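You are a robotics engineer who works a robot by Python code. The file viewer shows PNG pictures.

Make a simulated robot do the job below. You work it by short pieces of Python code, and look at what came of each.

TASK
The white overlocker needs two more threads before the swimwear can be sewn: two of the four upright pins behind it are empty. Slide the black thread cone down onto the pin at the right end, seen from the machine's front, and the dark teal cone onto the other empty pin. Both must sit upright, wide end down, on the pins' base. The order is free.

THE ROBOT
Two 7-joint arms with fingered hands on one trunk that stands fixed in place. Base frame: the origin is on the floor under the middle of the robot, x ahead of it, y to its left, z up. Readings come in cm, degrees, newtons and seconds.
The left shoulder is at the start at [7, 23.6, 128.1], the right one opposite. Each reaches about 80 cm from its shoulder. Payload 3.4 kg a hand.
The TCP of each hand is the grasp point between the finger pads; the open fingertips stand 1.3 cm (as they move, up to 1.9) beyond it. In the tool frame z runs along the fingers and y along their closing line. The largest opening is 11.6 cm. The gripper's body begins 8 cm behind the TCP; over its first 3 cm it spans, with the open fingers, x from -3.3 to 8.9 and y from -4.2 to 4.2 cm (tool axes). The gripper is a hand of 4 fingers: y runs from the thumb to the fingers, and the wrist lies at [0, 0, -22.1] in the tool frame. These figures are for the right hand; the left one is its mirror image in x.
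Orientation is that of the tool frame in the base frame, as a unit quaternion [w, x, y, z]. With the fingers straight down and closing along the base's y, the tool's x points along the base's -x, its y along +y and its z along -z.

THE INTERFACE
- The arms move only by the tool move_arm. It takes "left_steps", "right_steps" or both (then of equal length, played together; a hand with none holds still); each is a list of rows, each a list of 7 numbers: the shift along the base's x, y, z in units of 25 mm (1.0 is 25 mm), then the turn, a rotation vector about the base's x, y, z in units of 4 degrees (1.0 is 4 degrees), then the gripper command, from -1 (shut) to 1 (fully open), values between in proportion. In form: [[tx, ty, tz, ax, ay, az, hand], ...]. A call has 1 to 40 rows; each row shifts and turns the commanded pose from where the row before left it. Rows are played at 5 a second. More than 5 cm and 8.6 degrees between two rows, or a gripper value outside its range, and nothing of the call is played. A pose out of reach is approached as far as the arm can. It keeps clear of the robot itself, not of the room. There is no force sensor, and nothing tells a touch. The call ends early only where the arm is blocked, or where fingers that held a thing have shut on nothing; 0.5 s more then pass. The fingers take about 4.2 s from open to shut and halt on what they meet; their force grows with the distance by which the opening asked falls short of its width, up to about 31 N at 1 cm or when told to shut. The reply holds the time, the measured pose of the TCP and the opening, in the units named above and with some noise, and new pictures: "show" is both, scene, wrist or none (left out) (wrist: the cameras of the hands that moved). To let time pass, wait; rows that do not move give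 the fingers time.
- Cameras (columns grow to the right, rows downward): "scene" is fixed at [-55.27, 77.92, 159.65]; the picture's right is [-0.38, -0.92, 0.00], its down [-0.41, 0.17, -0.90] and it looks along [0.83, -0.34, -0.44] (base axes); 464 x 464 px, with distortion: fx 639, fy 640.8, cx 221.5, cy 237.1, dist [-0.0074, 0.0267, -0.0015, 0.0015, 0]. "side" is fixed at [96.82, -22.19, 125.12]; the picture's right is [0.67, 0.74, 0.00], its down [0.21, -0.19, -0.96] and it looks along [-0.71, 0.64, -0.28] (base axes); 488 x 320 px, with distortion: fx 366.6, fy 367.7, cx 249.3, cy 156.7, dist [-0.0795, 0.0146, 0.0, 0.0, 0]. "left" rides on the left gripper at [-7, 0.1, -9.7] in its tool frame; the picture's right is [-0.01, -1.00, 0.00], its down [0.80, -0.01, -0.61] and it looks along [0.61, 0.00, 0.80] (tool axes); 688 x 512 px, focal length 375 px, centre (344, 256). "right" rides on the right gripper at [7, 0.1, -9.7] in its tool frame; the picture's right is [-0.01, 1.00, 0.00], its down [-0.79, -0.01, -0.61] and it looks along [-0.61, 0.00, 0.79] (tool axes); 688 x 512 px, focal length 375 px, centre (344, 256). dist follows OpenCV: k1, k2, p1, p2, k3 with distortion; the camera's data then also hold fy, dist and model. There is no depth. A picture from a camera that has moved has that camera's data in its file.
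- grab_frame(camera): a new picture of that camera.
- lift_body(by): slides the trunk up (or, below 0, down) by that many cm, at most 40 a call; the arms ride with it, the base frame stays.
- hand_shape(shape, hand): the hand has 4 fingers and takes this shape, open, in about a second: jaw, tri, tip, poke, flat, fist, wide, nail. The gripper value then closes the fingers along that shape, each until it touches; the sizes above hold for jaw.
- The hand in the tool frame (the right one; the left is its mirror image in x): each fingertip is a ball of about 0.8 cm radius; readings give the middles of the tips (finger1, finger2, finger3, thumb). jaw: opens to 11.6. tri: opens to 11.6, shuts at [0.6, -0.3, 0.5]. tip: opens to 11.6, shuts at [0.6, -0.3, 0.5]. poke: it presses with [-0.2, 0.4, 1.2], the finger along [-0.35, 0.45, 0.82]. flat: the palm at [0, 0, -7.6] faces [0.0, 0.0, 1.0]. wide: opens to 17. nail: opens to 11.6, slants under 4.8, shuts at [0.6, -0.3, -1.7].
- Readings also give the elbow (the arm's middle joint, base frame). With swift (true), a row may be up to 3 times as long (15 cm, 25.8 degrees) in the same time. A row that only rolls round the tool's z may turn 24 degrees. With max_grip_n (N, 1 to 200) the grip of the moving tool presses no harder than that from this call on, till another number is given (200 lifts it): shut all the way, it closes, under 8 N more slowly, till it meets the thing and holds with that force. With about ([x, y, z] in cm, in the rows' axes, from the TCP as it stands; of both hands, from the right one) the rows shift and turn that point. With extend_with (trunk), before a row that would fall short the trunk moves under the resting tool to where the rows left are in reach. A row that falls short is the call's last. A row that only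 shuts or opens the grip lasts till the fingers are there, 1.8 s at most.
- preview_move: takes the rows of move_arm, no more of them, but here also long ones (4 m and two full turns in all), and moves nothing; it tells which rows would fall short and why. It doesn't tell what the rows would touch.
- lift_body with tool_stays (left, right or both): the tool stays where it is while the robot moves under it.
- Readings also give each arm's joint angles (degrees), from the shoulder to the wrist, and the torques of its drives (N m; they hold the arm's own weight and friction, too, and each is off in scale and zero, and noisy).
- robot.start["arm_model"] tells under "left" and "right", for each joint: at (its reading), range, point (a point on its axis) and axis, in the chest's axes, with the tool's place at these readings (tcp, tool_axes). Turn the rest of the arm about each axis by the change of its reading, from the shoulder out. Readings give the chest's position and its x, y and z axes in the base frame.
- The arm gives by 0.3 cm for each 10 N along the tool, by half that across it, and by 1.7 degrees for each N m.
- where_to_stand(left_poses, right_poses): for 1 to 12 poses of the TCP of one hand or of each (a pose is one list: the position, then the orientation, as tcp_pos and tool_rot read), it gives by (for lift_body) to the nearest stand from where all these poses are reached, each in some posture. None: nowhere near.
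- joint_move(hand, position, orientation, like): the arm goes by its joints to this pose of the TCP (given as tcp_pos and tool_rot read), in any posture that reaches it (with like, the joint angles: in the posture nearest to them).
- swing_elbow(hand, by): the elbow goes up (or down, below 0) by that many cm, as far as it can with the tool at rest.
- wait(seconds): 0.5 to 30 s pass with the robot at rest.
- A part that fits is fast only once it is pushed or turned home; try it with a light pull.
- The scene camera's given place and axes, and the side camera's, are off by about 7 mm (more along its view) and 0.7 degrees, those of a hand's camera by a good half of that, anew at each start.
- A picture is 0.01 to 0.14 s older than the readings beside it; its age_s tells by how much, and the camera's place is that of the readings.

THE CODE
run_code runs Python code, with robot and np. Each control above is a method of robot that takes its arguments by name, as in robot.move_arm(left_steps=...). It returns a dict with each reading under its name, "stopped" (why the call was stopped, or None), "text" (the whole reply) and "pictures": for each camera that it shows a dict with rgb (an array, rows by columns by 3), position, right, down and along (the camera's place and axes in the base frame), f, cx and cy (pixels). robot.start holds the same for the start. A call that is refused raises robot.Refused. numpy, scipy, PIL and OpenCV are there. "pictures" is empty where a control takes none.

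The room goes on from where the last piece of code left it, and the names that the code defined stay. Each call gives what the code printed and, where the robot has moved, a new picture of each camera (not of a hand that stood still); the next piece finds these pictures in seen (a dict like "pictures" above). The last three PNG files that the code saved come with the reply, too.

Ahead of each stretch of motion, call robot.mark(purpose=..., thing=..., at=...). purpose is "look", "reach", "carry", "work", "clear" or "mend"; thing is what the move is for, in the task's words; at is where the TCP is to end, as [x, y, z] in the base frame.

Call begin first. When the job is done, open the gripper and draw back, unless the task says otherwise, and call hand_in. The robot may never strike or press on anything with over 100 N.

Request:
begin()

```text
The code runs in /workdir/runs/start0.
clock: 0.0
left_tcp_pos: [32.03, 42.5, 116.64]
left_tool_rot: [0.001, -0.002, 1.0, -0.002]
left_width: 11.58
left_shape: jaw
left_fingertips: [[-1.88, 6.63, 0.56], [1.82, 6.58, 0.54], [1.95, -6.61, 0.51], [-1.92, -6.58, 0.54]]
left_joint angles: [46.6, 111.8, -34.0, 122.5, -69.6, 93.8, -70.9]
left_joint torques: [4.29, 6.57, 5.69, -2.21, 0.0, -0.05, 0.03]
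left_elbow: [2.3, 49.52, 135.89]
right_tcp_pos: [43.57, 3.77, 125.77]
right_tool_rot: [-0.001, 0.0, 1.0, -0.001]
right_width: 11.61
right_shape: jaw
right_fingertips: [[1.96, 6.57, 0.49], [-1.83, 6.63, 0.49], [-1.84, -6.58, 0.49], [1.78, -6.57, 0.55]]
right_joint angles: [105.5, 3.9, -72.1, 74.5, 100.7, -111.8, -14.9]
right_joint torques: [11.14, 1.3, 4.88, -1.2, 0.2, 0.11, -0.18]
right_elbow: [33.4, -22.75, 136.27]
trunk travel left (down, up): [-78.7, 15.3]
chest position: [0.31, 0.2, 127.99]
chest axes: [[1.0, 0.0004, -0.0021], [-0.0004, 1.0, -0.0017], [0.0021, 0.0017, 1.0]]
at 0 s; pictures: scene, right, left, side
```

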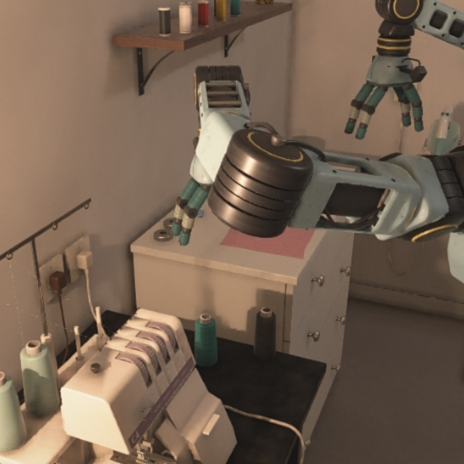

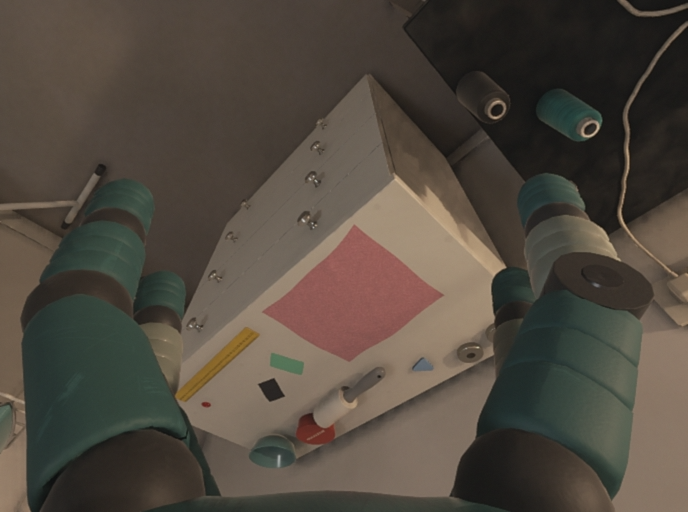

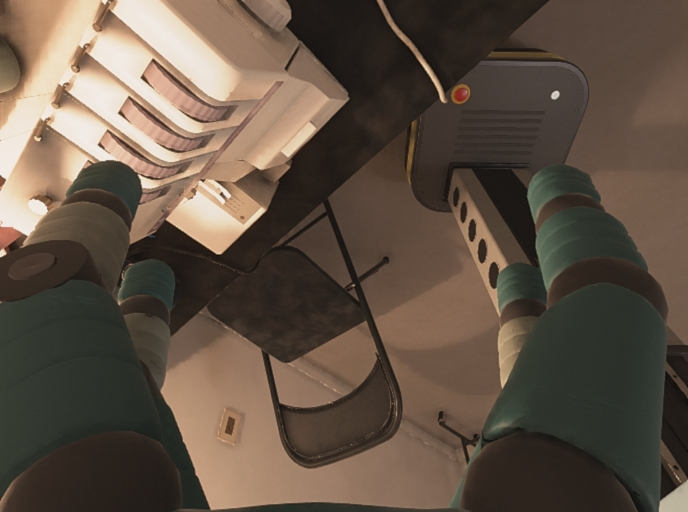

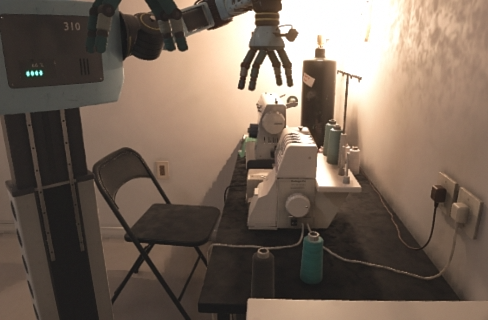

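```python
from PIL import Image
import cv2
s=robot.start
print(s.keys())
for k,p in s['pictures'].items():
    print(k,{a:(b if a!='rgb' else b.shape) for a,b in p.items()})
print(s['arm_model'])
def crop(p,x0,y0,x1,y1,k,name,gamma=1.0):
    a=p['rgb'][y0:y1,x0:x1]
    if gamma!=1: a=(255*(a/255.)**gamma).astype(np.uint8)
    Image.fromarray(a).resize(((x1-x0)*k,(y1-y0)*k),Image.BICUBIC).save(name)
P0=s['pictures']
crop(P0['scene'],0,240,290,464,4,'a.png',0.7)
crop(P0['side'],220,60,400,310,5,'b.png',0.7)
crop(P0['right'],420,30,688,230,4,'c.png',0.7)
```

```text
dict_keys(['stopped', 'text', 'clock', 'left_tcp_pos', 'left_tool_rot', 'left_width', 'left_shape', 'left_fingertips', 'left_joint angles', 'left_joint torques', 'left_elbow', 'right_tcp_pos', 'right_tool_rot', 'right_width', 'right_shape', 'right_fingertips', 'right_joint angles', 'right_joint torques', 'right_elbow', 'trunk travel left (down, up)', 'chest position', 'chest axes', 'pictures', 'arm_model'])
scene {'position': array([-55.27,  77.92, 159.65]), 'right': array([-0.3841, -0.9233,  0.    ]), 'down': array([-0.4061,  0.1689, -0.8981]), 'along': array([ 0.8292, -0.3449, -0.4399]), 'f': 639.0, 'cx': 221.5, 'cy': 237.1, 'fy': 640.8, 'dist': array([-0.0074,  0.0267, -0.0015,  0.0015,  0.    ]), 'model': 'radial', 'age_s': 0.127, 'rgb': (464, 464, 3)}
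right {'position': array([ 36.34,   3.93, 135.64]), 'right': array([ 9.e-03,  1.e+00, -4.e-04]), 'down': array([ 0.7954, -0.0069,  0.6061]), 'along': array([ 0.606 , -0.0058, -0.7954]), 'f': 375.3, 'cx': 344.0, 'cy': 256.0, 'age_s': 0.122, 'rgb': (512, 688, 3)}
left {'position': array([ 39.01,  42.56, 126.31]), 'right': array([ 0.0123, -0.9999,  0.0021]), 'down': array([-0.7942, -0.0084,  0.6075]), 'along': array([-0.6074, -0.0091, -0.7943]), 'f': 375.3, 'cx': 344.0, 'cy': 256.0, 'age_s': 0.13, 'rgb': (512, 688, 3)}
side {'position': array([ 96.82, -22.19, 125.12]), 'right': array([0.6708, 0.7417, 0.    ]), 'down': array([ 0.2098, -0.1897, -0.9592]), 'along': array([-0.7114,  0.6434, -0.2828]), 'f': 366.6, 'cx': 249.3, 'cy': 156.7, 'fy': 367.7, 'dist': array([-0.0795,  0.0146,  0.    ,  0.    ,  0.    ]), 'model': 'radial', 'age_s': 0.114, 'rgb': (320, 488, 3)}
{'left': {'at': [46.58, 111.82, -34.0, 122.54, -69.61, 93.82, -70.88], 'range': [[-66.0, 170.0], [-23.0, 147.0], [-147.0, 147.0], [2.0, 144.0], [-164.0, 164.0], [-115.0, 115.0], [-172.0, 172.0]], 'point': [[6.73, 16.7, 0.05], [6.73, 23.39, 0.06], [4.51, 31.01, 2.17], [2.05, 49.37, 7.79], [12.02, 48.78, 9.48], [31.48, 42.09, 10.94], [31.51, 42.09, 5.44]], 'axis': [[0.0, -1.0, -0.0017], [0.6859, -0.0012, 0.7277], [0.2705, -0.9279, -0.2565], [0.1766, 0.3098, -0.9343], [-0.9433, 0.3242, -0.0708], [0.3248, 0.9458, 0.0021], [-0.0046, -0.0007, 1.0]], 'slides': [False, False, False, False, False, False, False], 'tcp': [31.59, 42.1, -11.2], 'tool_axes': [[-1.0, -0.0029, -0.0046], [-0.0029, 1.0, 0.0007], [0.0046, 0.0007, -1.0]]}, 'right': {'at': [105.48, 3.91, -72.15, 74.5, 100.69, -111.82, -14.92], 'range': [[-66.0, 170.0], [-23.0, 147.0], [-147.0, 147.0], [2.0, 144.0], [-164.0, 164.0], [-115.0, 115.0], [-172.0, 172.0]], 'point':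 [[6.73, -17.14, -0.01], [6.73, -23.83, -0.02], [14.62, -24.39, 2.18], [32.96, -22.98, 8.22], [37.94, -15.19, 12.35], [42.84, 3.3, 20.08], [42.86, 3.32, 14.58]], 'axis': [[0.0, -1.0, -0.0017], [0.2688, 0.0016, -0.9632], [0.9609, -0.0686, 0.2681], [-0.276, -0.3074, 0.9107], [0.2376, 0.8963, 0.3745], [0.9664, -0.2572, 0.0024], [0.0031, 0.0023, -1.0]], 'slides': [False, False, False, False, False, False, False], 'tcp': [42.91, 3.35, -2.06], 'tool_axes': [[-1.0, -0.0002, -0.0031], [-0.0002, 1.0, 0.0023], [0.0031, 0.0023, -1.0]]}}
at 0 s; pictures: a.png, b.png, c.png
```

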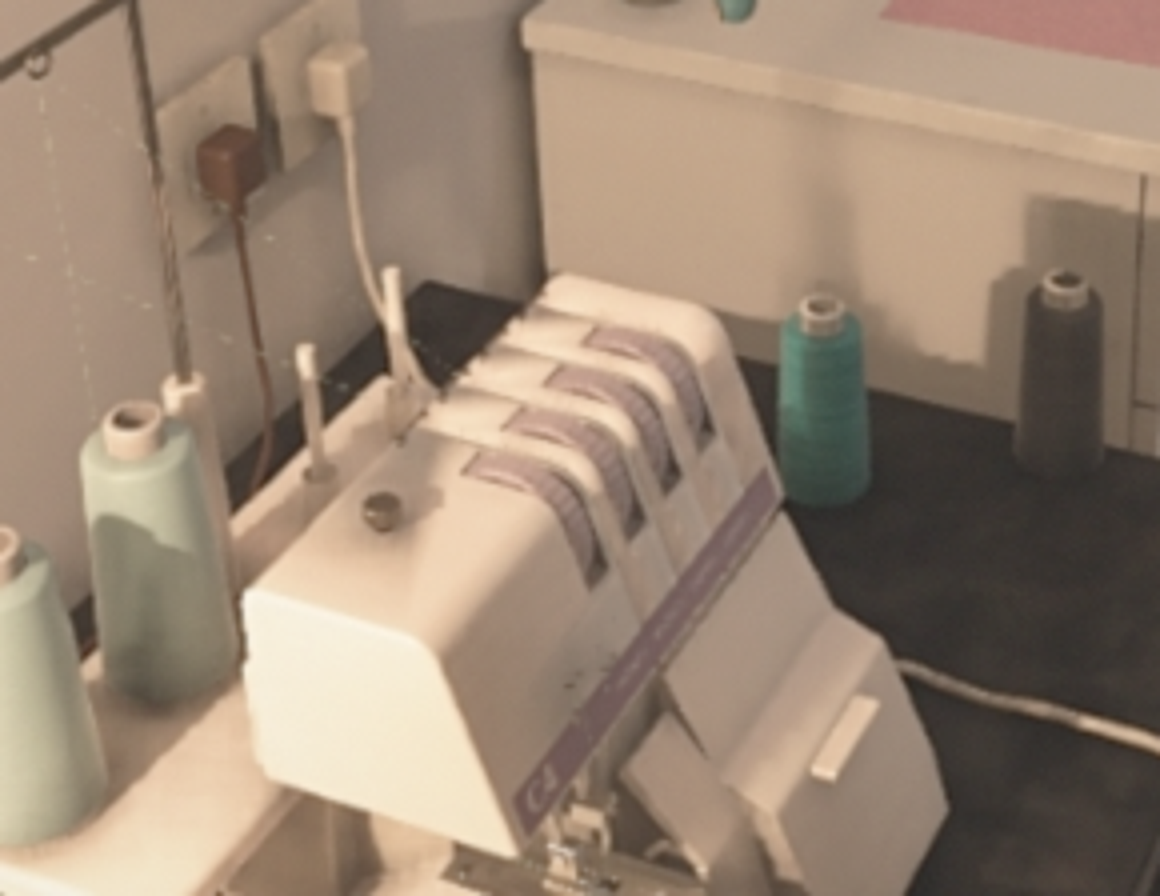

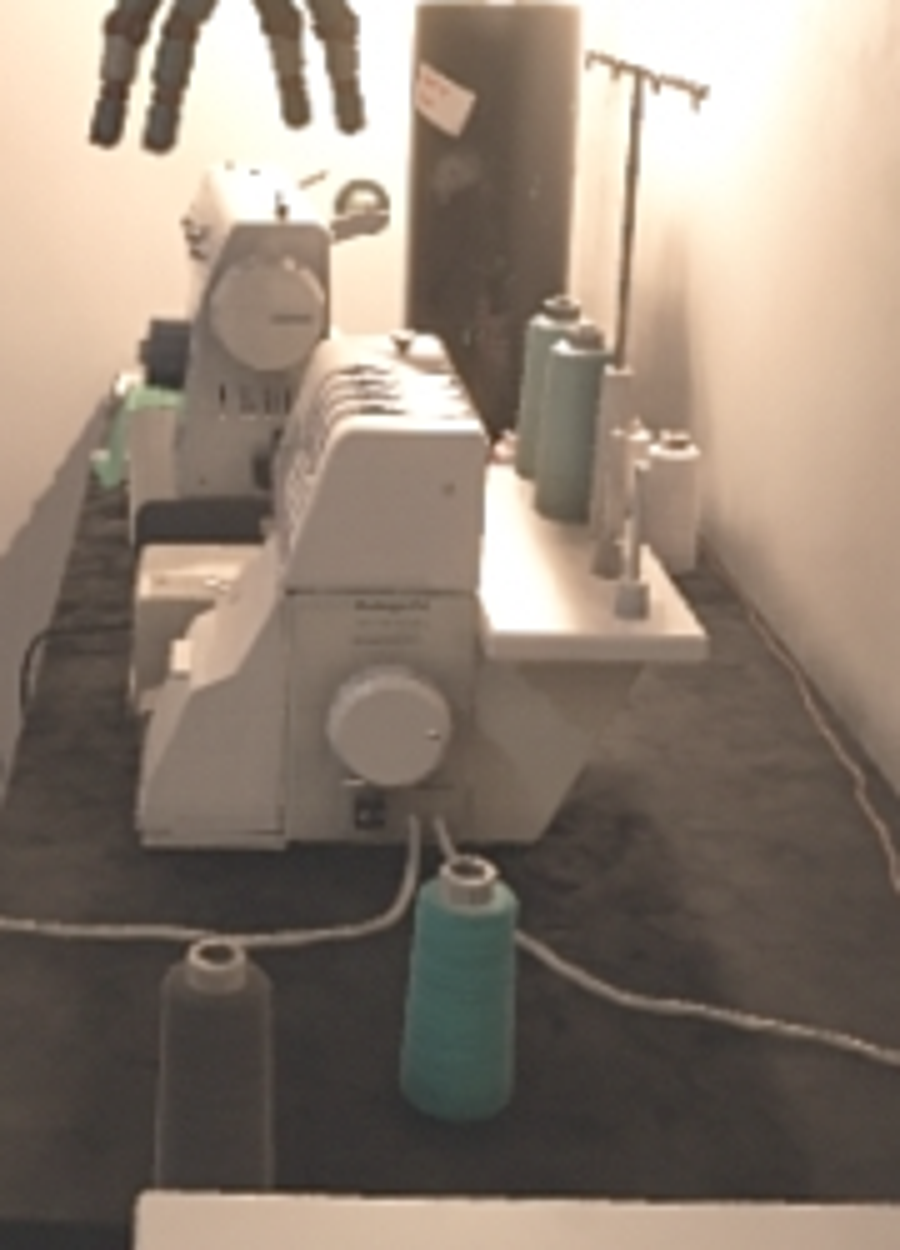

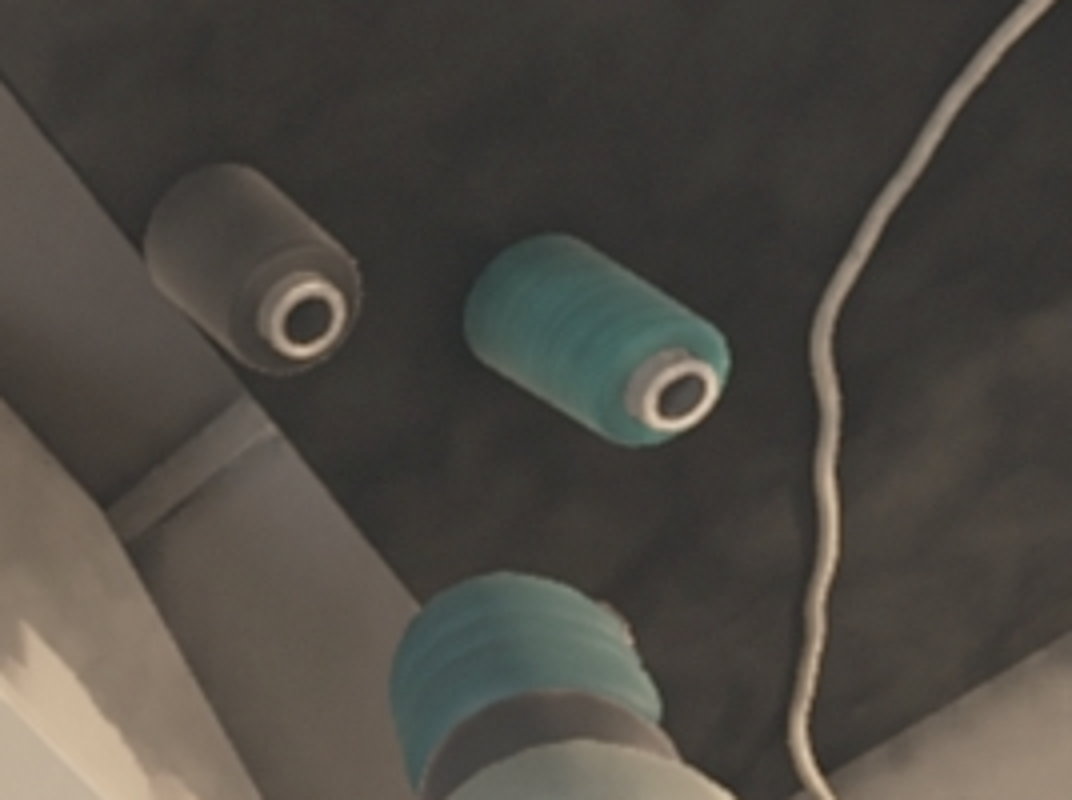

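```python
from scipy.spatial.transform import Rotation as Rot
def K(p): return np.array([[p['f'],0,p['cx']],[0,p.get('fy',p['f']),p['cy']],[0,0,1.]])
def D(p): return np.array(p.get('dist',np.zeros(5)),float)
def RC(p):
    M=np.array([p['right'],p['down'],p['along']],float).T
    u,_,vt=np.linalg.svd(M); return u@vt
def ray(p,uv):
    n=cv2.undistortPoints(np.array([[uv]],float),K(p),D(p))[0,0]
    d=RC(p)@np.array([n[0],n[1],1]); return np.array(p['position'],float),d/np.linalg.norm(d)
def proj(p,X):
    X=np.atleast_2d(np.array(X,float)); c=(X-p['position'])@RC(p)
    return cv2.projectPoints(c,np.zeros(3),np.zeros(3),K(p),D(p))[0][:,0]
def tri(obs):
    A=np.zeros((3,3));b=np.zeros(3)
    for p,uv in obs:
        o,d=ray(p,uv);M=np.eye(3)-np.outer(d,d);A+=M;b+=M@o
    X=np.linalg.solve(A,b)
    return X.round(2),[ (proj(p,X)[0]-uv).round(1) for p,uv in obs]
def onz(p,uv,z):
    o,d=ray(p,uv); return o+d*(z-o[2])/d[2]
def avg(cam,n=8):
    fs=[robot.grab_frame(camera=cam)['pictures'][cam] for i in range(n)]
    p=dict(fs[0]); p['rgb']=np.mean([f['rgb'] for f in fs],0).round().astype(np.uint8)
    for k in ['position','right','down','along']: p[k]=np.mean([f[k] for f in fs],0)
    return p
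A0={c:avg(c) for c in ['scene','side','left','right']}
def z2(x0,y0,k): return lambda u,v:(x0+(u+.5)/k-.5,y0+(v+.5)/k-.5)
a=z2(0,240,4);b=z2(220,60,5);c=z2(420,30,4)
S,Si,R_,L_=A0['scene'],A0['side'],A0['right'],A0['left']
print('teal top',tri([(S,a(822,304)),(Si,b(468,868)),(R_,c(682,395))]))
print('black top',tri([(S,a(1066,278)),(Si,b(216,951)),(R_,c(308,318))]))
print('pin4 top',tri([(S,a(391,269)),(Si,b(640,464))]))
print('pin3 top',tri([(S,a(304,346)),(Si,b(618,432))]))
print('pin4 base',tri([(S,a(403,410)),(Si,b(631,612))]))
print('pin3 base',tri([(S,a(319,476)),(Si,b(610,572))]))
print('green2 top',tri([(S,a(133,412)),(Si,b(586,328))]))
print('pole sleeve top',tri([(S,a(183,380)),(Si,b(620,371))]))
print('pole top',tri([(S,(32,238)),(Si,b(640,70))]))
print('knob',tri([(S,a(382,500)),(Si,b(403,335))]))
crop(S,0,190,140,440,5,'a.png',0.8)
crop(Si,310,110,370,200,12,'b.png',0.9)
crop(L_,0,0,360,270,3,'c.png',0.9)
```

```text
teal top (array([52.69, 36.89, 85.42]), [array([-0.4, -3.9]), array([0.3, 3.3]), array([ 4.2, -5.8])])
black top (array([50.08, 23.79, 85.41]), [array([-0.8, -3.9]), array([0. , 3.5]), array([ 3.2, -6.3])])
pin4 top (array([43.91, 61.23, 98.  ]), [array([-1.6, -1.6]), array([-1.2,  0.9])])
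pin3 top (array([39.23, 66.06, 98.02]), [array([-1.7, -1.7]), array([-1.1,  0.9])])
pin4 base (array([44.34, 61.12, 89.78]), [array([-0.7, -0.6]), array([-0.5,  0.3])])
pin3 base (array([40.04, 65.7 , 90.1 ]), [array([0.3, 0.3]), array([ 0.2, -0.1])])
green2 top (array([ 31.36,  73.79, 101.86]), [array([-1.7, -1.8]), array([-0.9,  0.8])])
pole sleeve top (array([ 35.52,  71.5 , 100.12]), [array([-1.8, -2. ]), array([-1.1,  1. ])])
pole top (array([ 35.51,  71.38, 117.83]), [array([-2.2, -3.7]), array([-1.3,  1.9])])
knob (array([ 22.96,  65.99, 101.24]), [array([-1.8, -1.5]), array([-0.9,  0.6])])
at 0 s; pictures: a.png, b.png, c.png
```

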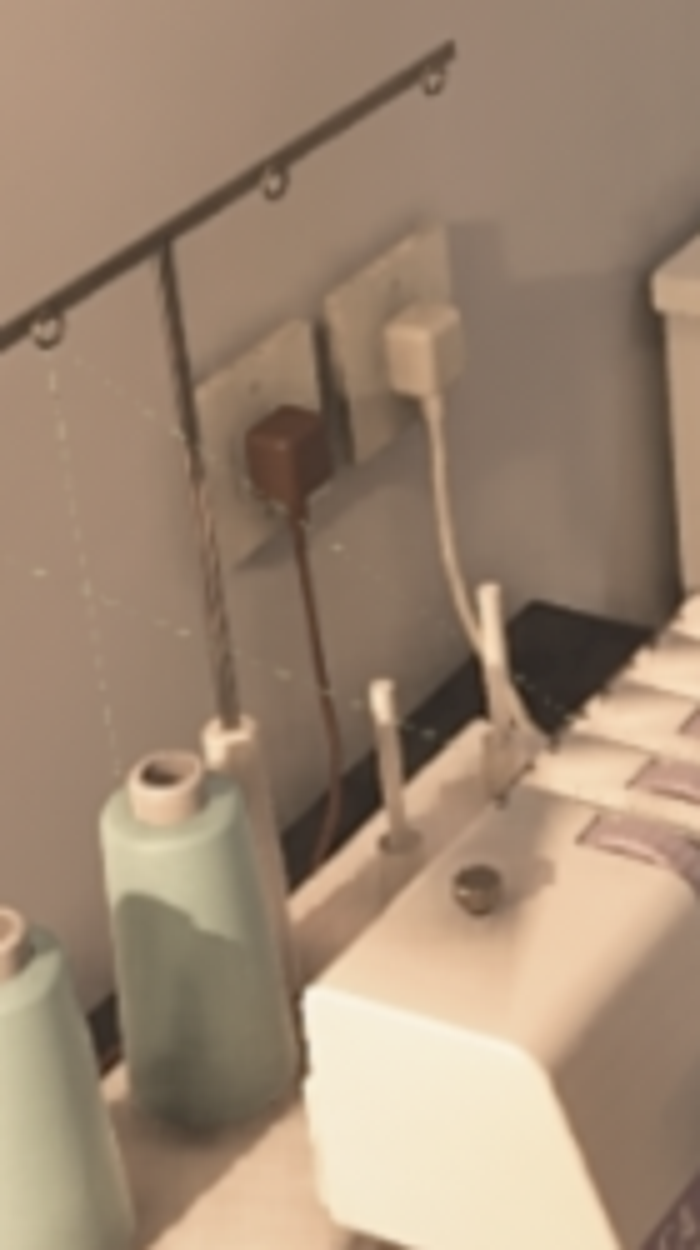

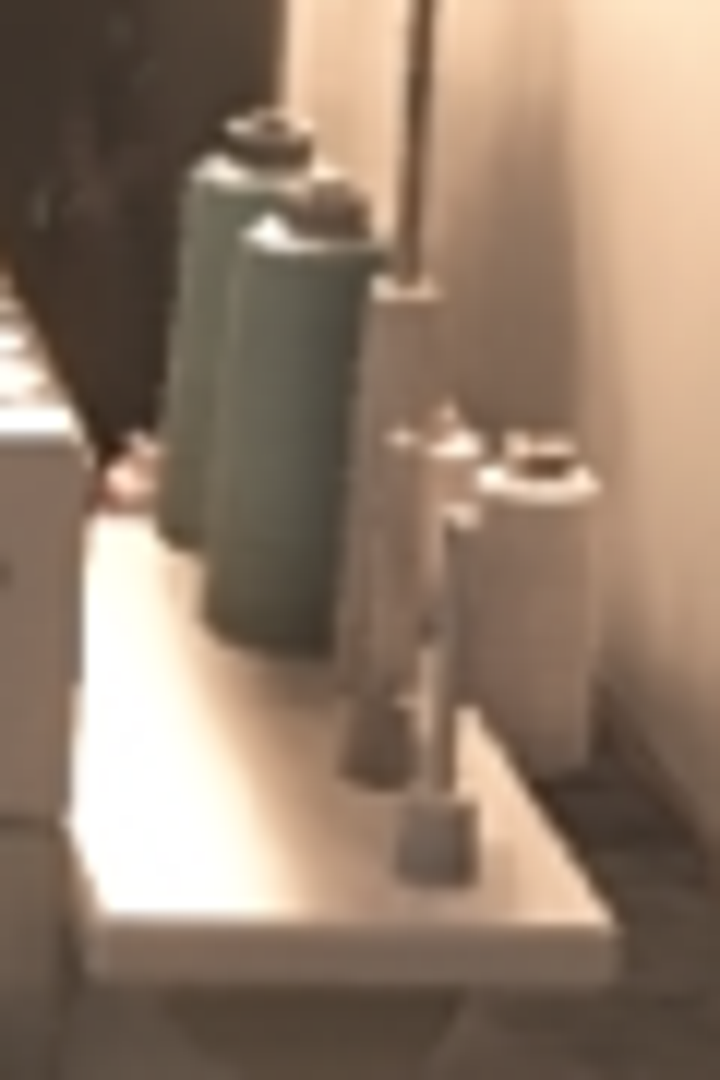

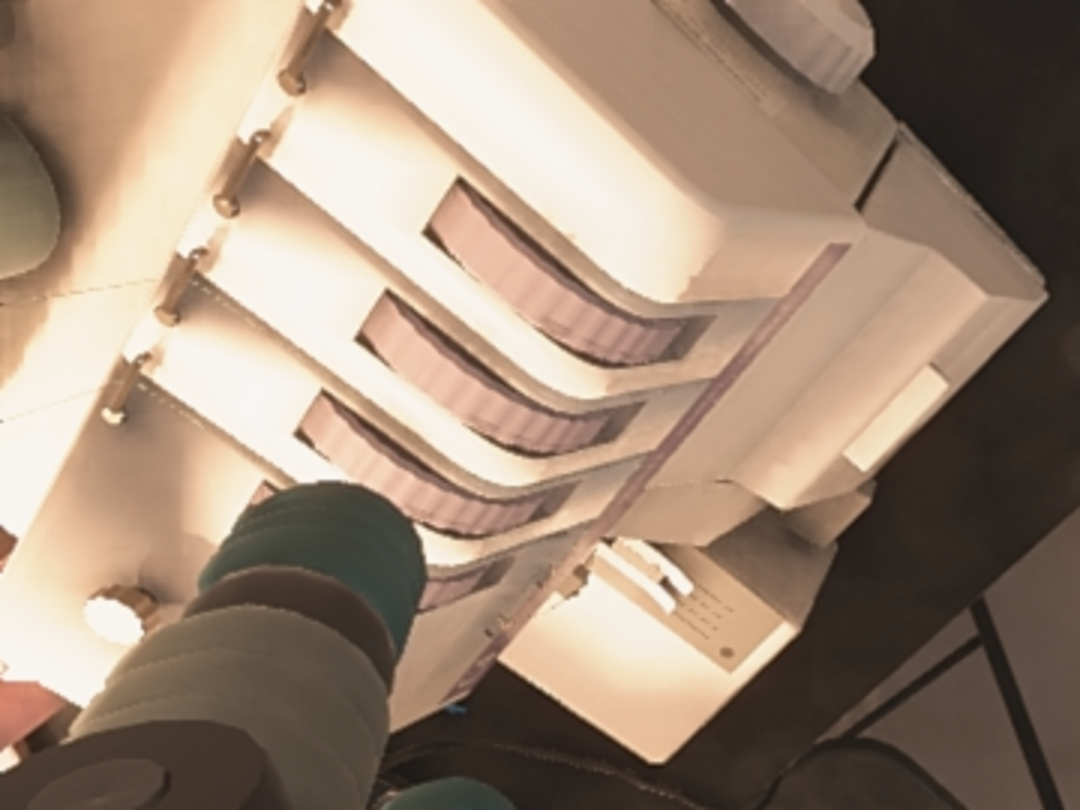

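```python
def Rq(q): return Rot.from_quat([q[1],q[2],q[3],q[0]]).as_matrix()
def qR(R):
    q=Rot.from_matrix(R).as_quat(); return [q[3],q[0],q[1],q[2]]
def tips(r,h): return np.array(r[h+'_tcp_pos'])+np.array(r[h+'_fingertips'])@Rq(r[h+'_tool_rot']).T
def view(p,x0,y0,x1,y1,k,name=None,gamma=1.0,balls=(),pts=(),lines=(),grid=0):
    a=p['rgb'][y0:y1,x0:x1]
    if gamma!=1: a=(255*(a/255.)**gamma).astype(np.uint8)
    im=np.array(Image.fromarray(a).resize(((x1-x0)*k,(y1-y0)*k),Image.BICUBIC))
    f=lambda uv:(int(round((uv[0]-x0+.5)*k-.5)),int(round((uv[1]-y0+.5)*k-.5)))
    for X,r in balls:
        uv=proj(p,X)[0]; d=(np.array(X)-p['position'])@p['along']
        cv2.circle(im,f(uv),int(r*p['f']/d*k),(255,0,0),1)
    for X in pts: cv2.drawMarker(im,f(proj(p,X)[0]),(255,0,0),cv2.MARKER_CROSS,10,1)
    for Ls in lines:
        uv=proj(p,Ls); cv2.polylines(im,[np.array([f(q) for q in uv])],False,(255,0,0),1,cv2.LINE_AA)
    if name: Image.fromarray(im).save(name)
    return im
T=[(t,0.8) for h in ['left','right'] for t in tips(s,h)]
i1=view(S,160,190,220,260,8,None,0.7,T); i2=view(S,335,80,435,150,8,None,0.7,T)
Image.fromarray(np.hstack([i1,i2])).save('a.png')
i1=view(Si,230,40,305,100,7,None,0.7,T); i2=view(Si,75,5,200,65,7,None,0.5,T)
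Image.fromarray(np.hstack([i1,i2])).save('b.png')
view(L_,0,0,688,512,2,'c.png',0.7,T[:4])
for t,_ in T: print(t.round(2),proj(S,t).round(1),proj(Si,t).round(1))
```

```text
[ 33.88  49.14 116.06] [[174.  225.2]] [[291.1  85.8]]
[ 30.18  49.07 116.07] [[182.  234.3]] [[280.4  84.8]]
[ 30.11  35.88 116.15] [[258.4 220.5]] [[242.3  87.8]]
[ 33.98  35.93 116.13] [[248.2 211.8]] [[253.4  89.2]]
[ 41.61  10.34 125.27] [[357.2 129.7]] [[171.5  48.5]]
[ 45.4   10.4  125.26] [[345.8 124.4]] [[184.1  48.4]]
[ 45.41  -2.81 125.29] [[403.1 116.9]] [[101.7  49.1]]
[ 41.79  -2.8  125.24] [[414.6 121.9]] [[92.6 49.7]]
at 0 s; pictures: a.png, b.png, c.png
```

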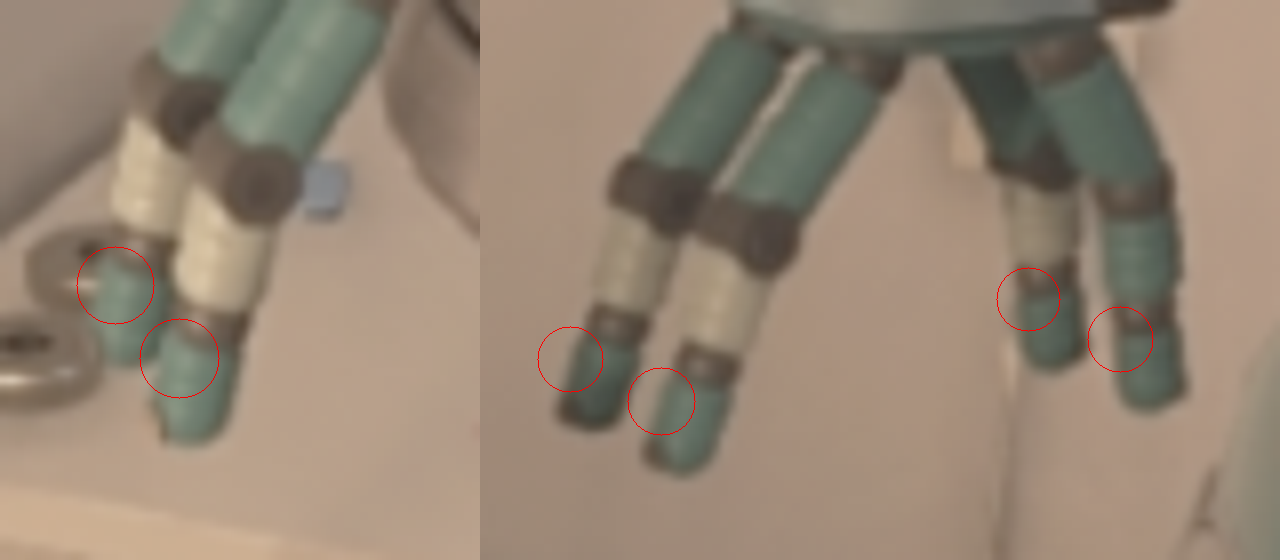

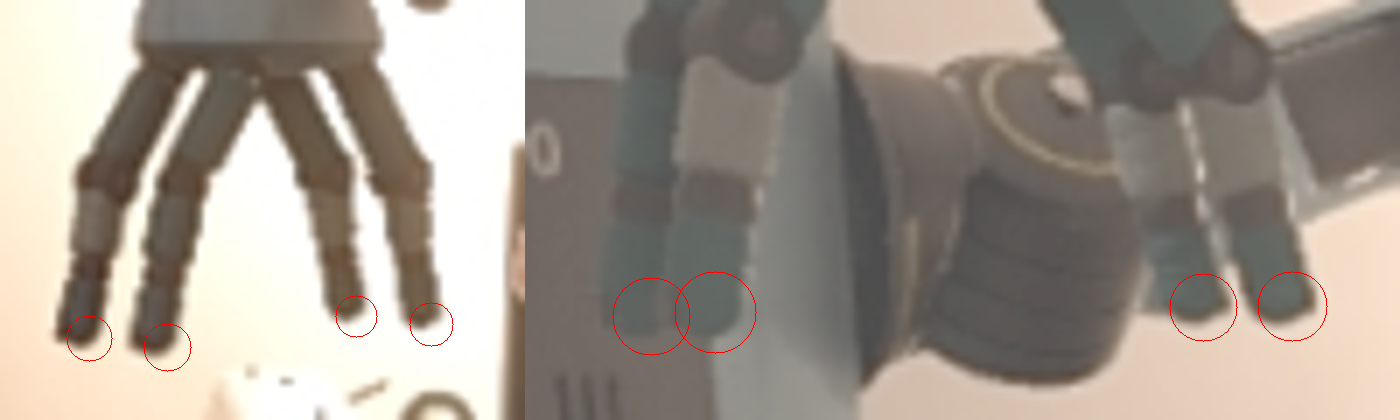

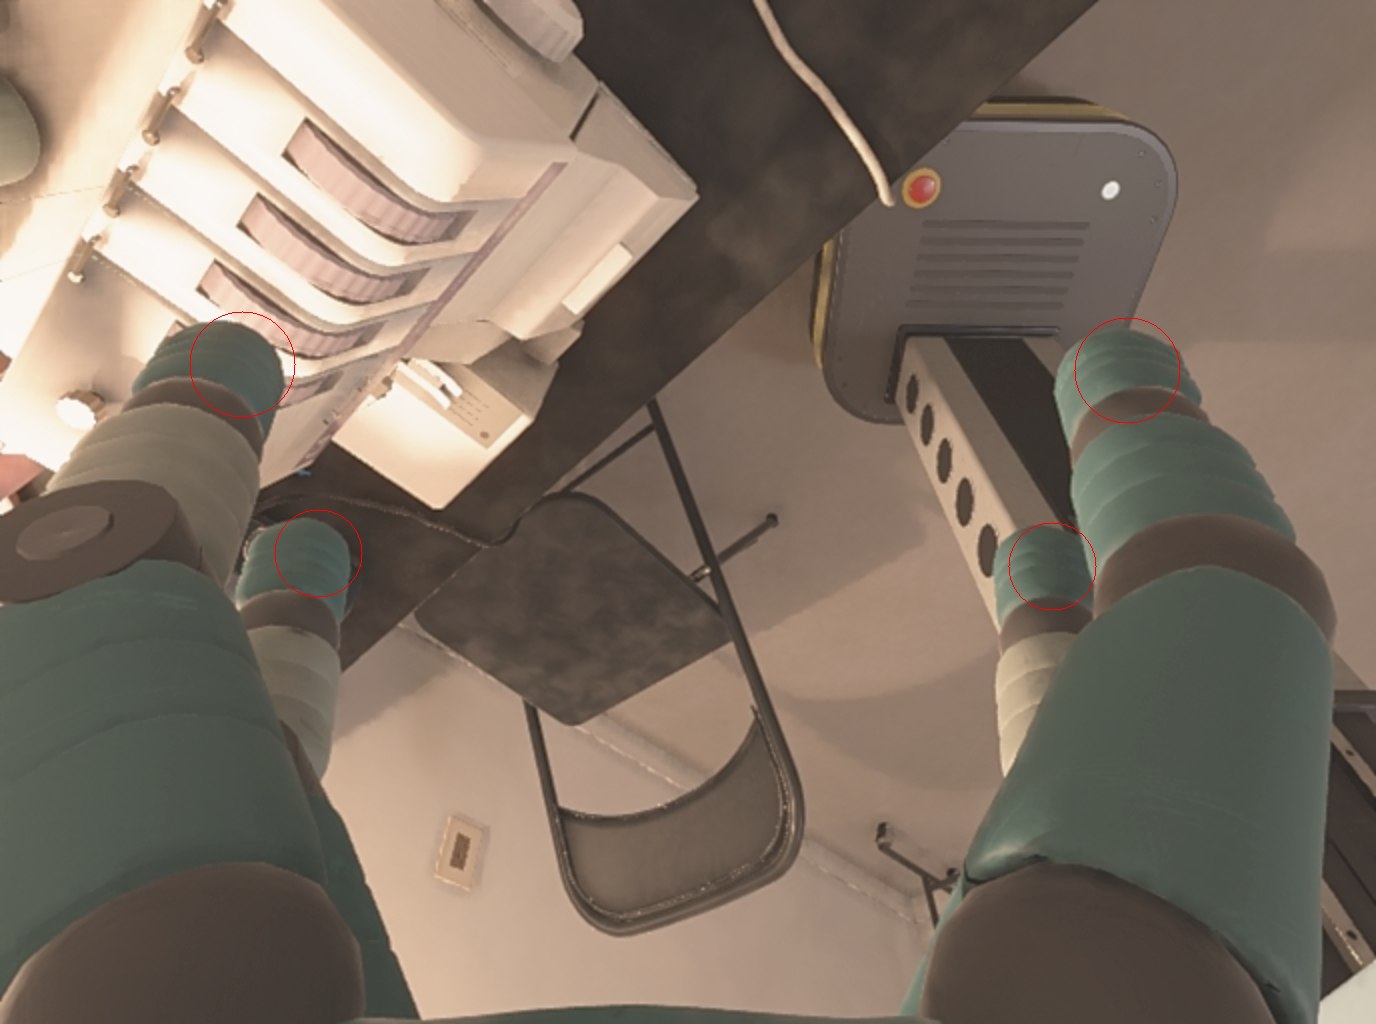

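```python
from scipy.optimize import least_squares
for k_,p in A0.items(): p['cam']=k_
CAL={k:np.zeros(6) for k in A0}
def cor(p,cal=None):
    e=(cal or CAL)[p['cam']]; R=RC(p); q=dict(p)
    q['position']=np.array(p['position'])+R@e[:3]
    R2=R@Rot.from_rotvec(np.radians(e[3:])).as_matrix()
    q['right'],q['down'],q['along']=R2.T
    return q
OBS=[];KNOWN={}
def ob(p,name,uv,sig=0.7): OBS.append((p,name,np.array(uv,float),sig))
for i,(t,_) in enumerate(T): KNOWN['t%d'%i]=t
f=z2(160,190,8); ob(S,'t0',f(131,333));ob(S,'t1',f(192,409))
f=z2(335,80,8); ob(S,'t5',f(114,398));ob(S,'t4',f(203,442));ob(S,'t6',f(572,340));ob(S,'t7',f(670,380))
f=z2(230,40,7); ob(Si,'t2',f(80,326));ob(Si,'t3',f(157,334));ob(Si,'t1',f(345,301));ob(Si,'t0',f(421,308))
f=z2(75,5,7); ob(Si,'t7',f(115,303),1);ob(Si,'t6',f(180,298),1);ob(Si,'t4',f(671,290),1);ob(Si,'t5',f(759,288),1)
f=z2(0,0,2); ob(L_,'t0',f(229,374),2);ob(L_,'t1',f(306,562),2);ob(L_,'t2',f(1040,572),2);ob(L_,'t3',f(1115,380),2)
l3=z2(0,0,3)
for n,o in {'teal':[(S,a(822,304)),(Si,b(468,868)),(R_,c(682,395))],
 'black':[(S,a(1066,278)),(Si,b(216,951)),(R_,c(308,318))],
 'pin4':[(S,a(391,270)),(Si,b(640,464))],
 'pin3':[(S,a(304,347)),(Si,b(618,432))],
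 'g2':[(S,a(133,412)),(Si,b(586,328))],
 'sleeve':[(S,a(183,380)),(Si,b(620,371))],
 'pole':[(S,(32.5,237)),(Si,b(640,70))],
 'barend':[(S,(90,199.5)),(Si,b(707,92))],
 'knob':[(S,a(382,502)),(Si,b(403,335)),(L_,l3(114,620))],
 'stripe':[(S,a(767,468)),(L_,l3(832,245))],
 }.items():
    for p,uv in o: ob(p,n,uv)
PT={}
def BA(verbose=True):
    names=sorted({n for _,n,_,_ in OBS if n not in KNOWN})
    cams=list(CAL)
    for n in names:
        if n not in PT: PT[n]=tri([(cor(p),uv) for p,m,uv,_ in OBS if m==n])[0]
    x0=np.concatenate([CAL[k] for k in cams]+[PT[n] for n in names])
    def un(x):
        return {k:x[6*i:6*i+6] for i,k in enumerate(cams)},{n:x[24+3*i:27+3*i] for i,n in enumerate(names)}
    def res(x):
        cal,pt=un(x); pt.update(KNOWN); r=[];cache={}
        for p,n,uv,sg in OBS:
            if id(p) not in cache: cache[id(p)]=cor(p,cal)
            r+=list((proj(cache[id(p)],pt[n])[0]-uv)/sg)
        for k in cams:
            w=1 if k in('scene','side') else .55
            r+=list(cal[k]/(w*np.array([.45,.45,.8,.45,.45,.45])))
        return np.array(r)
    o=least_squares(res,x0); cal,pt=un(o.x); CAL.update(cal);PT.update(pt)
    sd=np.sqrt(np.diag(np.linalg.inv(o.jac.T@o.jac))); sc,sp=un(sd)
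    if verbose:
        for k in cams: print(k,CAL[k].round(2),sc[k].round(2))
        for n in names: print(n,PT[n].round(2),sp[n].round(2),[(p['cam'],tuple((proj(cor(p),PT[n])[0]-uv).round(1).tolist())) for p,m,uv,_ in OBS if m==n])
        print('cost',o.cost)
BA()
view(Si,180,110,488,320,4,'a.png',0.7)
view(S,60,180,400,464,4,'b.png',0.7)
view(R_,330,0,688,380,3,'c.png',0.7)
```

```text
scene [-0.09 -0.41  0.81  0.32 -0.13 -0.07] [0.34 0.34 0.36 0.18 0.18 0.12]
side [ 0.05  0.04 -0.22 -0.32  0.2  -0.05] [0.28 0.26 0.29 0.17 0.18 0.21]
left [ 0.18 -0.14  0.    0.02  0.06 -0.  ] [0.06 0.06 0.06 0.23 0.19 0.17]
right [ 0.16 -0.06 -0.33  0.08  0.19  0.02] [0.2  0.2  0.36 0.21 0.2  0.23]
barend [ 47.89  59.81 117.87] [0.26 0.18 0.15] [('scene', (-0.1, -0.2)), ('side', (-0.1, 0.2))]
black [50.49 23.87 85.73] [0.2  0.15 0.17] [('scene', (0.1, -0.1)), ('side', (0.1, 0.1)), ('right', (0.1, -0.0))]
g2 [ 32.68  73.39 101.81] [0.26 0.18 0.19] [('scene', (0.1, 0.1)), ('side', (0.2, -0.2))]
knob [ 24.42  65.53 101.07] [0.12 0.13 0.13] [('scene', (-0.0, -0.0)), ('side', (0.1, 0.0)), ('left', (0.0, 0.0))]
pin3 [40.51 65.64 98.02] [0.24 0.18 0.18] [('scene', (0.1, 0.1)), ('side', (0.1, -0.1))]
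pin4 [45.16 60.81 98.06] [0.24 0.19 0.17] [('scene', (0.1, 0.1)), ('side', (0.2, -0.1))]
pole [ 36.72  70.93 117.79] [0.27 0.17 0.16] [('scene', (-0.1, -0.2)), ('side', (-0.3, 0.4))]
sleeve [ 36.81  71.08 100.09] [0.25 0.18 0.18] [('scene', (0.0, 0.0)), ('side', (0.0, -0.0))]
stripe [31.67 47.75 92.71] [0.11 0.09 0.19] [('scene', (0.2, 0.0)), ('left', (-0.1, -0.0))]
teal [53.08 36.97 85.73] [0.2  0.17 0.18] [('scene', (0.2, -0.0)), ('side', (0.2, 0.1)), ('right', (0.1, -0.0))]
cost 5.273813326932054
at 0 s; pictures: a.png, b.png, c.png
```

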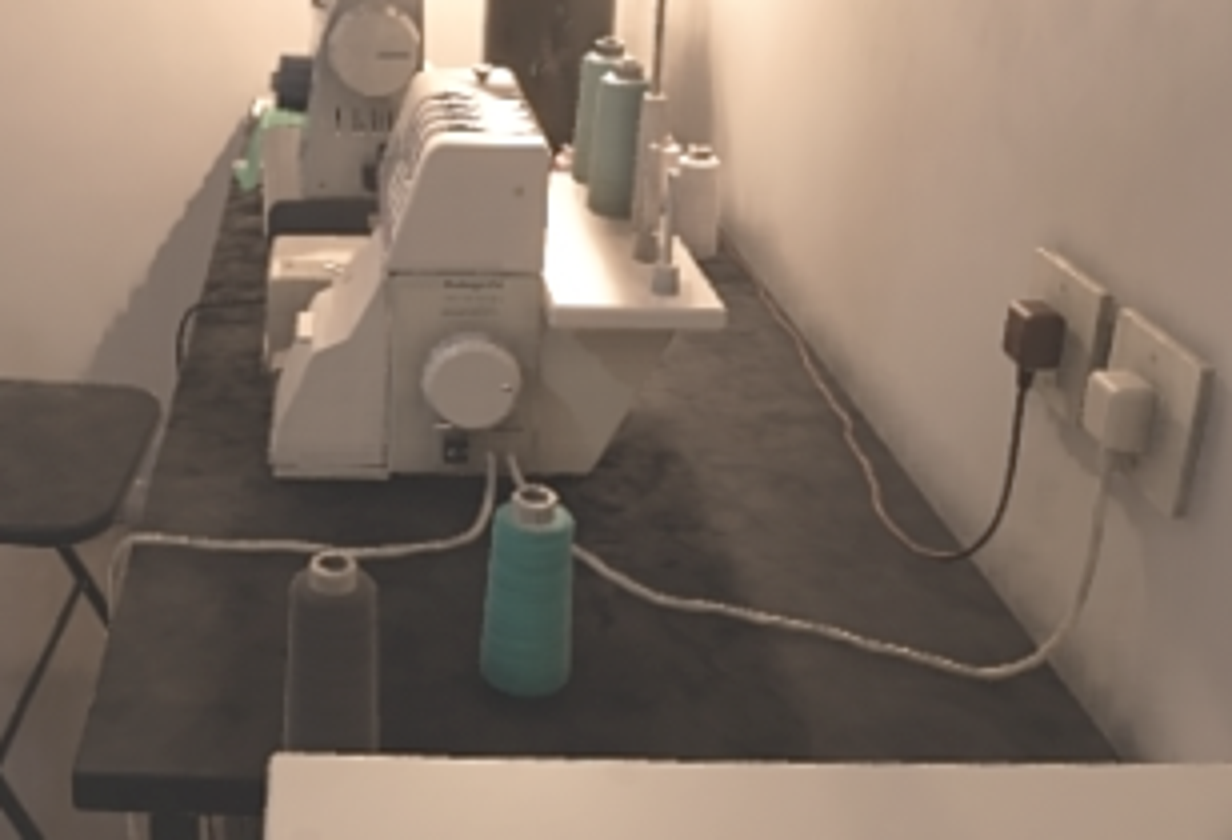

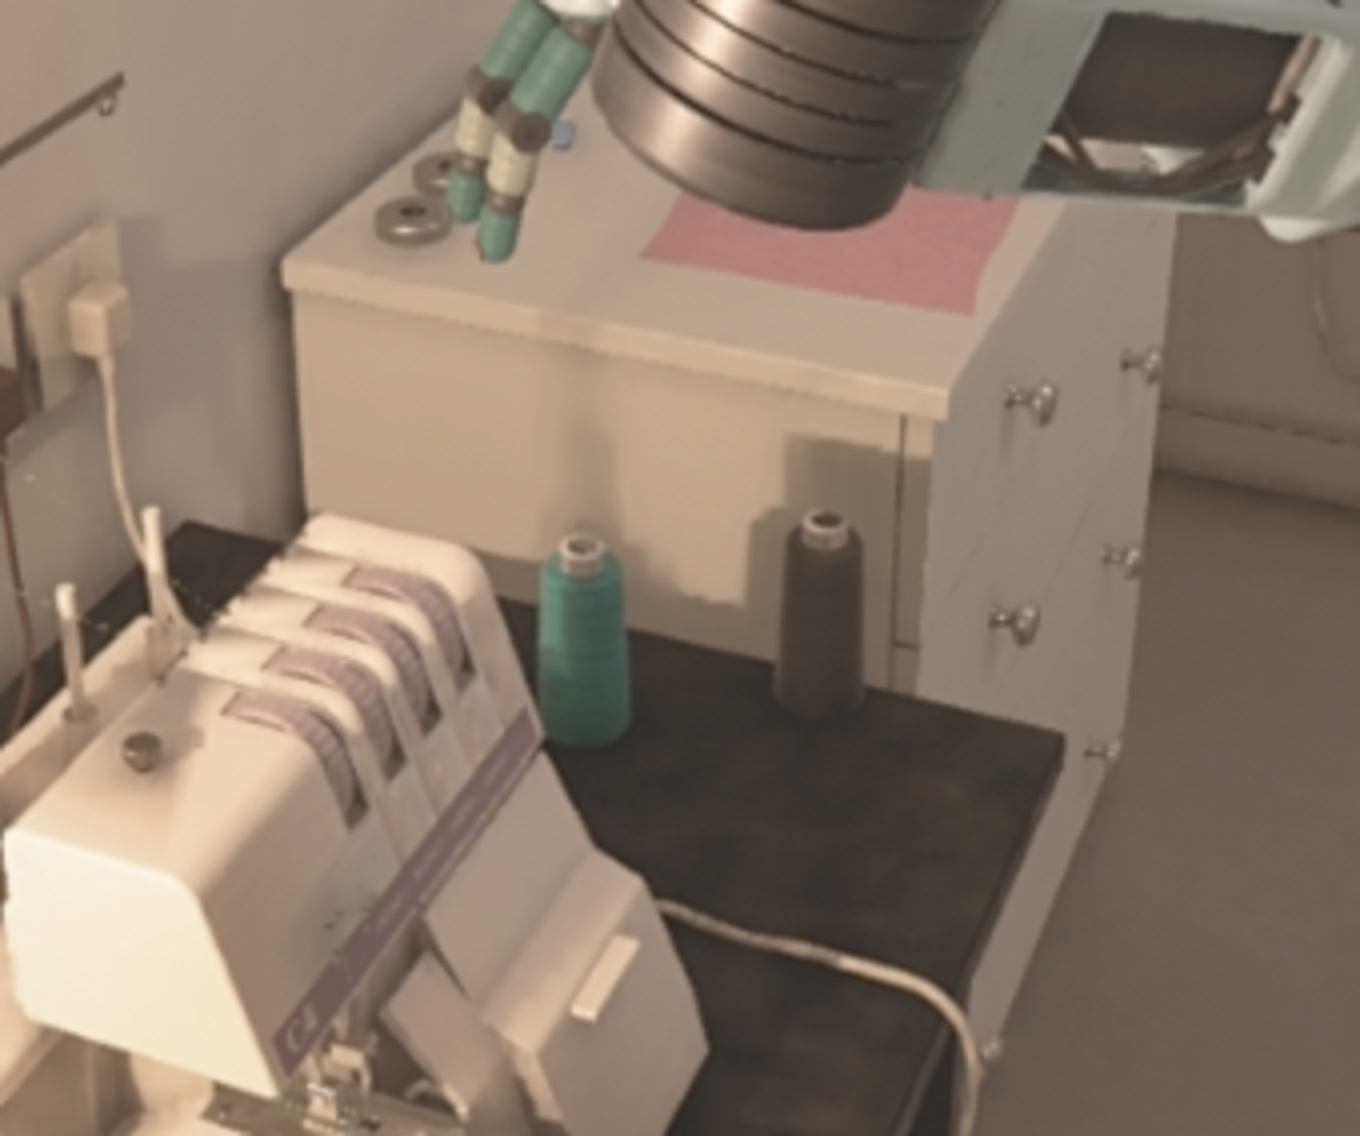

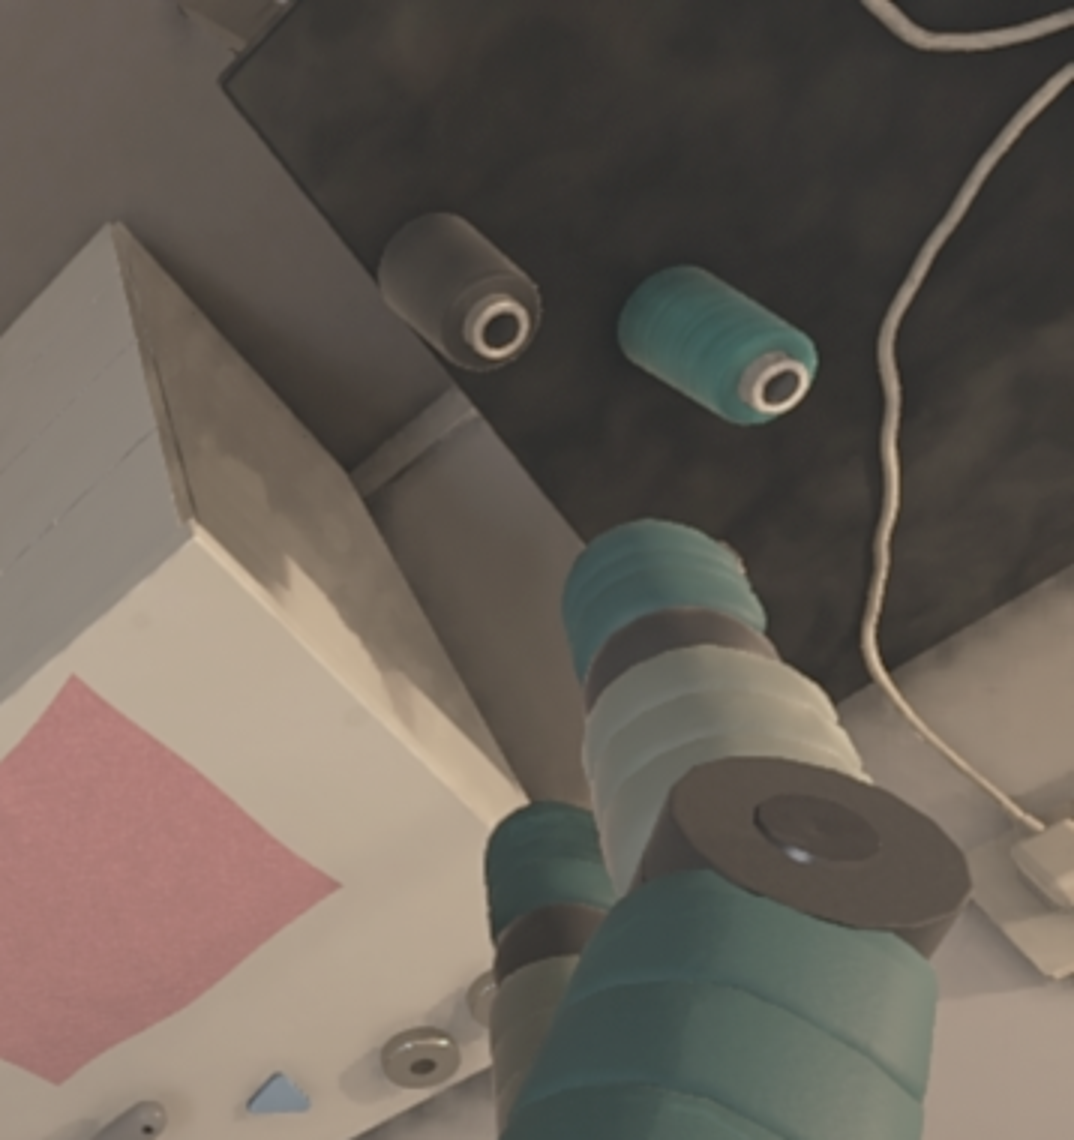

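```python
si=z2(180,110,4);sc=z2(60,180,4);r3=z2(330,0,3)
for n,o in {'tabc':[(S,sc(1064,735)),(Si,si(73,772)),(R_,r3(223,81))],
 'chest':[(S,sc(947,390)),(Si,si(269,754)),(R_,r3(193,535))],
 'pink1':[(S,sc(973,313)),(R_,r3(73,673))],
 'pink2':[(S,sc(641,257)),(R_,r3(343,885))],
 'weight':[(S,sc(412,212)),(R_,r3(423,1066))],
 'wplug':[(S,sc(100,318)),(Si,si(1118,410))],
 }.items():
    for p,uv in o: ob(p,n,uv)
BA()
cS,cSi,cL,cR=cor(S),cor(Si),cor(L_),cor(R_)
zt=PT['tabc'][2]
e1=onz(cL,(1100/2,0),zt);e2=onz(cL,(345/2,668/2),zt);print(e1,e2,np.degrees(np.arctan2(*(e1-e2)[1::-1])))
print('back corner',onz(cS,sc(187,522),zt), onz(cSi,si(1120,758),zt),onz(cSi,si(722,245),zt))
print('chest back',onz(cS,sc(283,262),PT['chest'][2]))
print('machine top rear right',tri([(cS,sc(318,515)),(cSi,si(548,146))]))
print('machine top front right',tri([(cS,sc(470,548)),(cSi,si(432,143))]))
print('machine top rear left',tri([(cS,sc(6,832)),(cSi,si(512,68))]))
print('cover corner',tri([(cS,sc(640,875)),(cL,l3(990,295))]))
print('pin4 base',tri([(cS,a(405,428)),(cSi,b(631,612))]))
def circ(c,r,z,n=40): t=np.linspace(0,2*np.pi,n); return np.c_[c[0]+r*np.cos(t),c[1]+r*np.sin(t),np.full(n,z)]
def cone(c,top,H=11.5): return [circ(c,1.2,top),circ(c,2.15,top-1.4),circ(c,2.7,top-H)]
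Ls=cone(PT['teal'],85.73)+cone(PT['black'],85.73)+cone(PT['g2'],101.8)
view(cSi,240,225,340,305,10,'a.png',0.7,lines=Ls)
view(cS,180,295,290,375,10,'b.png',0.7,lines=Ls)
view(cR,445,60,615,150,7,'c.png',0.7,lines=Ls)
```

```text
scene [ 0.   -0.08  0.81  0.5  -0.18  0.02] [0.32 0.31 0.36 0.17 0.17 0.12]
side [ 0.16 -0.1  -0.27 -0.42  0.17 -0.24] [0.26 0.24 0.28 0.16 0.17 0.18]
left [ 0.18 -0.13  0.    0.03  0.04 -0.01] [0.06 0.06 0.06 0.23 0.19 0.17]
right [0.37 0.05 0.35 0.42 0.17 0.17] [0.18 0.19 0.25 0.18 0.19 0.19]
barend [ 47.86  59.82 117.94] [0.25 0.18 0.15] [('scene', (-0.1, -0.2)), ('side', (-0.2, 0.2))]
black [50.59 23.91 85.77] [0.19 0.15 0.17] [('scene', (0.1, 0.0)), ('side', (-0.1, 0.1)), ('right', (0.1, 0.1))]
chest [59.88 11.36 86.02] [0.21 0.15 0.18] [('scene', (0.6, 0.5)), ('side', (0.5, -0.3)), ('right', (-0.1, 0.2))]
g2 [ 32.68  73.4  101.85] [0.26 0.17 0.18] [('scene', (0.1, 0.1)), ('side', (0.2, -0.2))]
knob [ 24.43  65.54 101.07] [0.12 0.13 0.13] [('scene', (-0.0, -0.0)), ('side', (0.1, -0.0)), ('left', (0.0, 0.0))]
pin3 [40.54 65.65 98.08] [0.24 0.18 0.18] [('scene', (0.1, 0.1)), ('side', (0.1, -0.1))]
pin4 [45.2  60.82 98.12] [0.24 0.19 0.17] [('scene', (0.1, 0.1)), ('side', (0.1, -0.1))]
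pink1 [67.15  5.74 86.59] [0.32 0.18 0.32] [('scene', (0.2, 0.1)), ('right', (0.1, 0.1))]
pink2 [82.01 21.73 86.63] [0.39 0.2  0.33] [('scene', (0.3, 0.4)), ('right', (0.2, 0.3))]
pole [ 36.66  70.93 117.83] [0.27 0.16 0.16] [('scene', (-0.1, -0.2)), ('side', (-0.3, 0.4))]
sleeve [ 36.82  71.09 100.14] [0.25 0.18 0.18] [('scene', (0.0, 0.0)), ('side', (0.0, -0.0))]
stripe [31.68 47.76 92.74] [0.11 0.09 0.19] [('scene', (0.3, 0.0)), ('left', (-0.1, -0.0))]
tabc [42.57 12.93 73.82] [0.21 0.15 0.21] [('scene', (0.1, 0.0)), ('side', (-0.1, 0.0)), ('right', (0.1, 0.1))]
teal [53.21 36.91 85.75] [0.2  0.17 0.18] [('scene', (0.5, 0.0)), ('side', (-0.1, 0.5)), ('right', (0.4, 0.2))]
weight [102.49  31.15  83.26] [0.57 0.25 0.4 ] [('scene', (-1.0, -1.7)), ('right', (-0.5, -1.3))]
wplug [75.99 57.41 92.33] [0.22 0.26 0.22] [('scene', (0.1, 0.2)), ('side', (0.1, -0.1))]
cost 16.72215196531834
[36.60511092 18.38739326 73.82302946] [-21.76147545  77.2288016   73.82302946] -45.23210998318223
back corner [82.57564136 52.39025615 73.82302946] [80.25785101 55.02206758 73.82302946] [ 18.85950269 114.13101049  73.82302946]
chest back [91.63780636 42.95187639 86.02209455]
machine top rear right (array([39.39, 54.59, 99.75]), [array([-0., -0.]), array([-0.,  0.])])
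machine top front right (array([33.94, 49.28, 99.87]), [array([0.7, 0.5]), array([ 0.5, -0.3])])
machine top rear left (array([22.77, 71.08, 99.93]), [array([-0.7, -0.7]), array([-0.4,  0.3])])
cover corner (array([28.41, 43.75, 84.86]), [array([ 0.6, -0.1]), array([-1. , -0.4])])
pin4 base (array([45.27, 60.95, 89.57]), [array([-0.2, -0.2]), array([-0.2,  0.1])])
at 0 s; pictures: a.png, b.png, c.png
```

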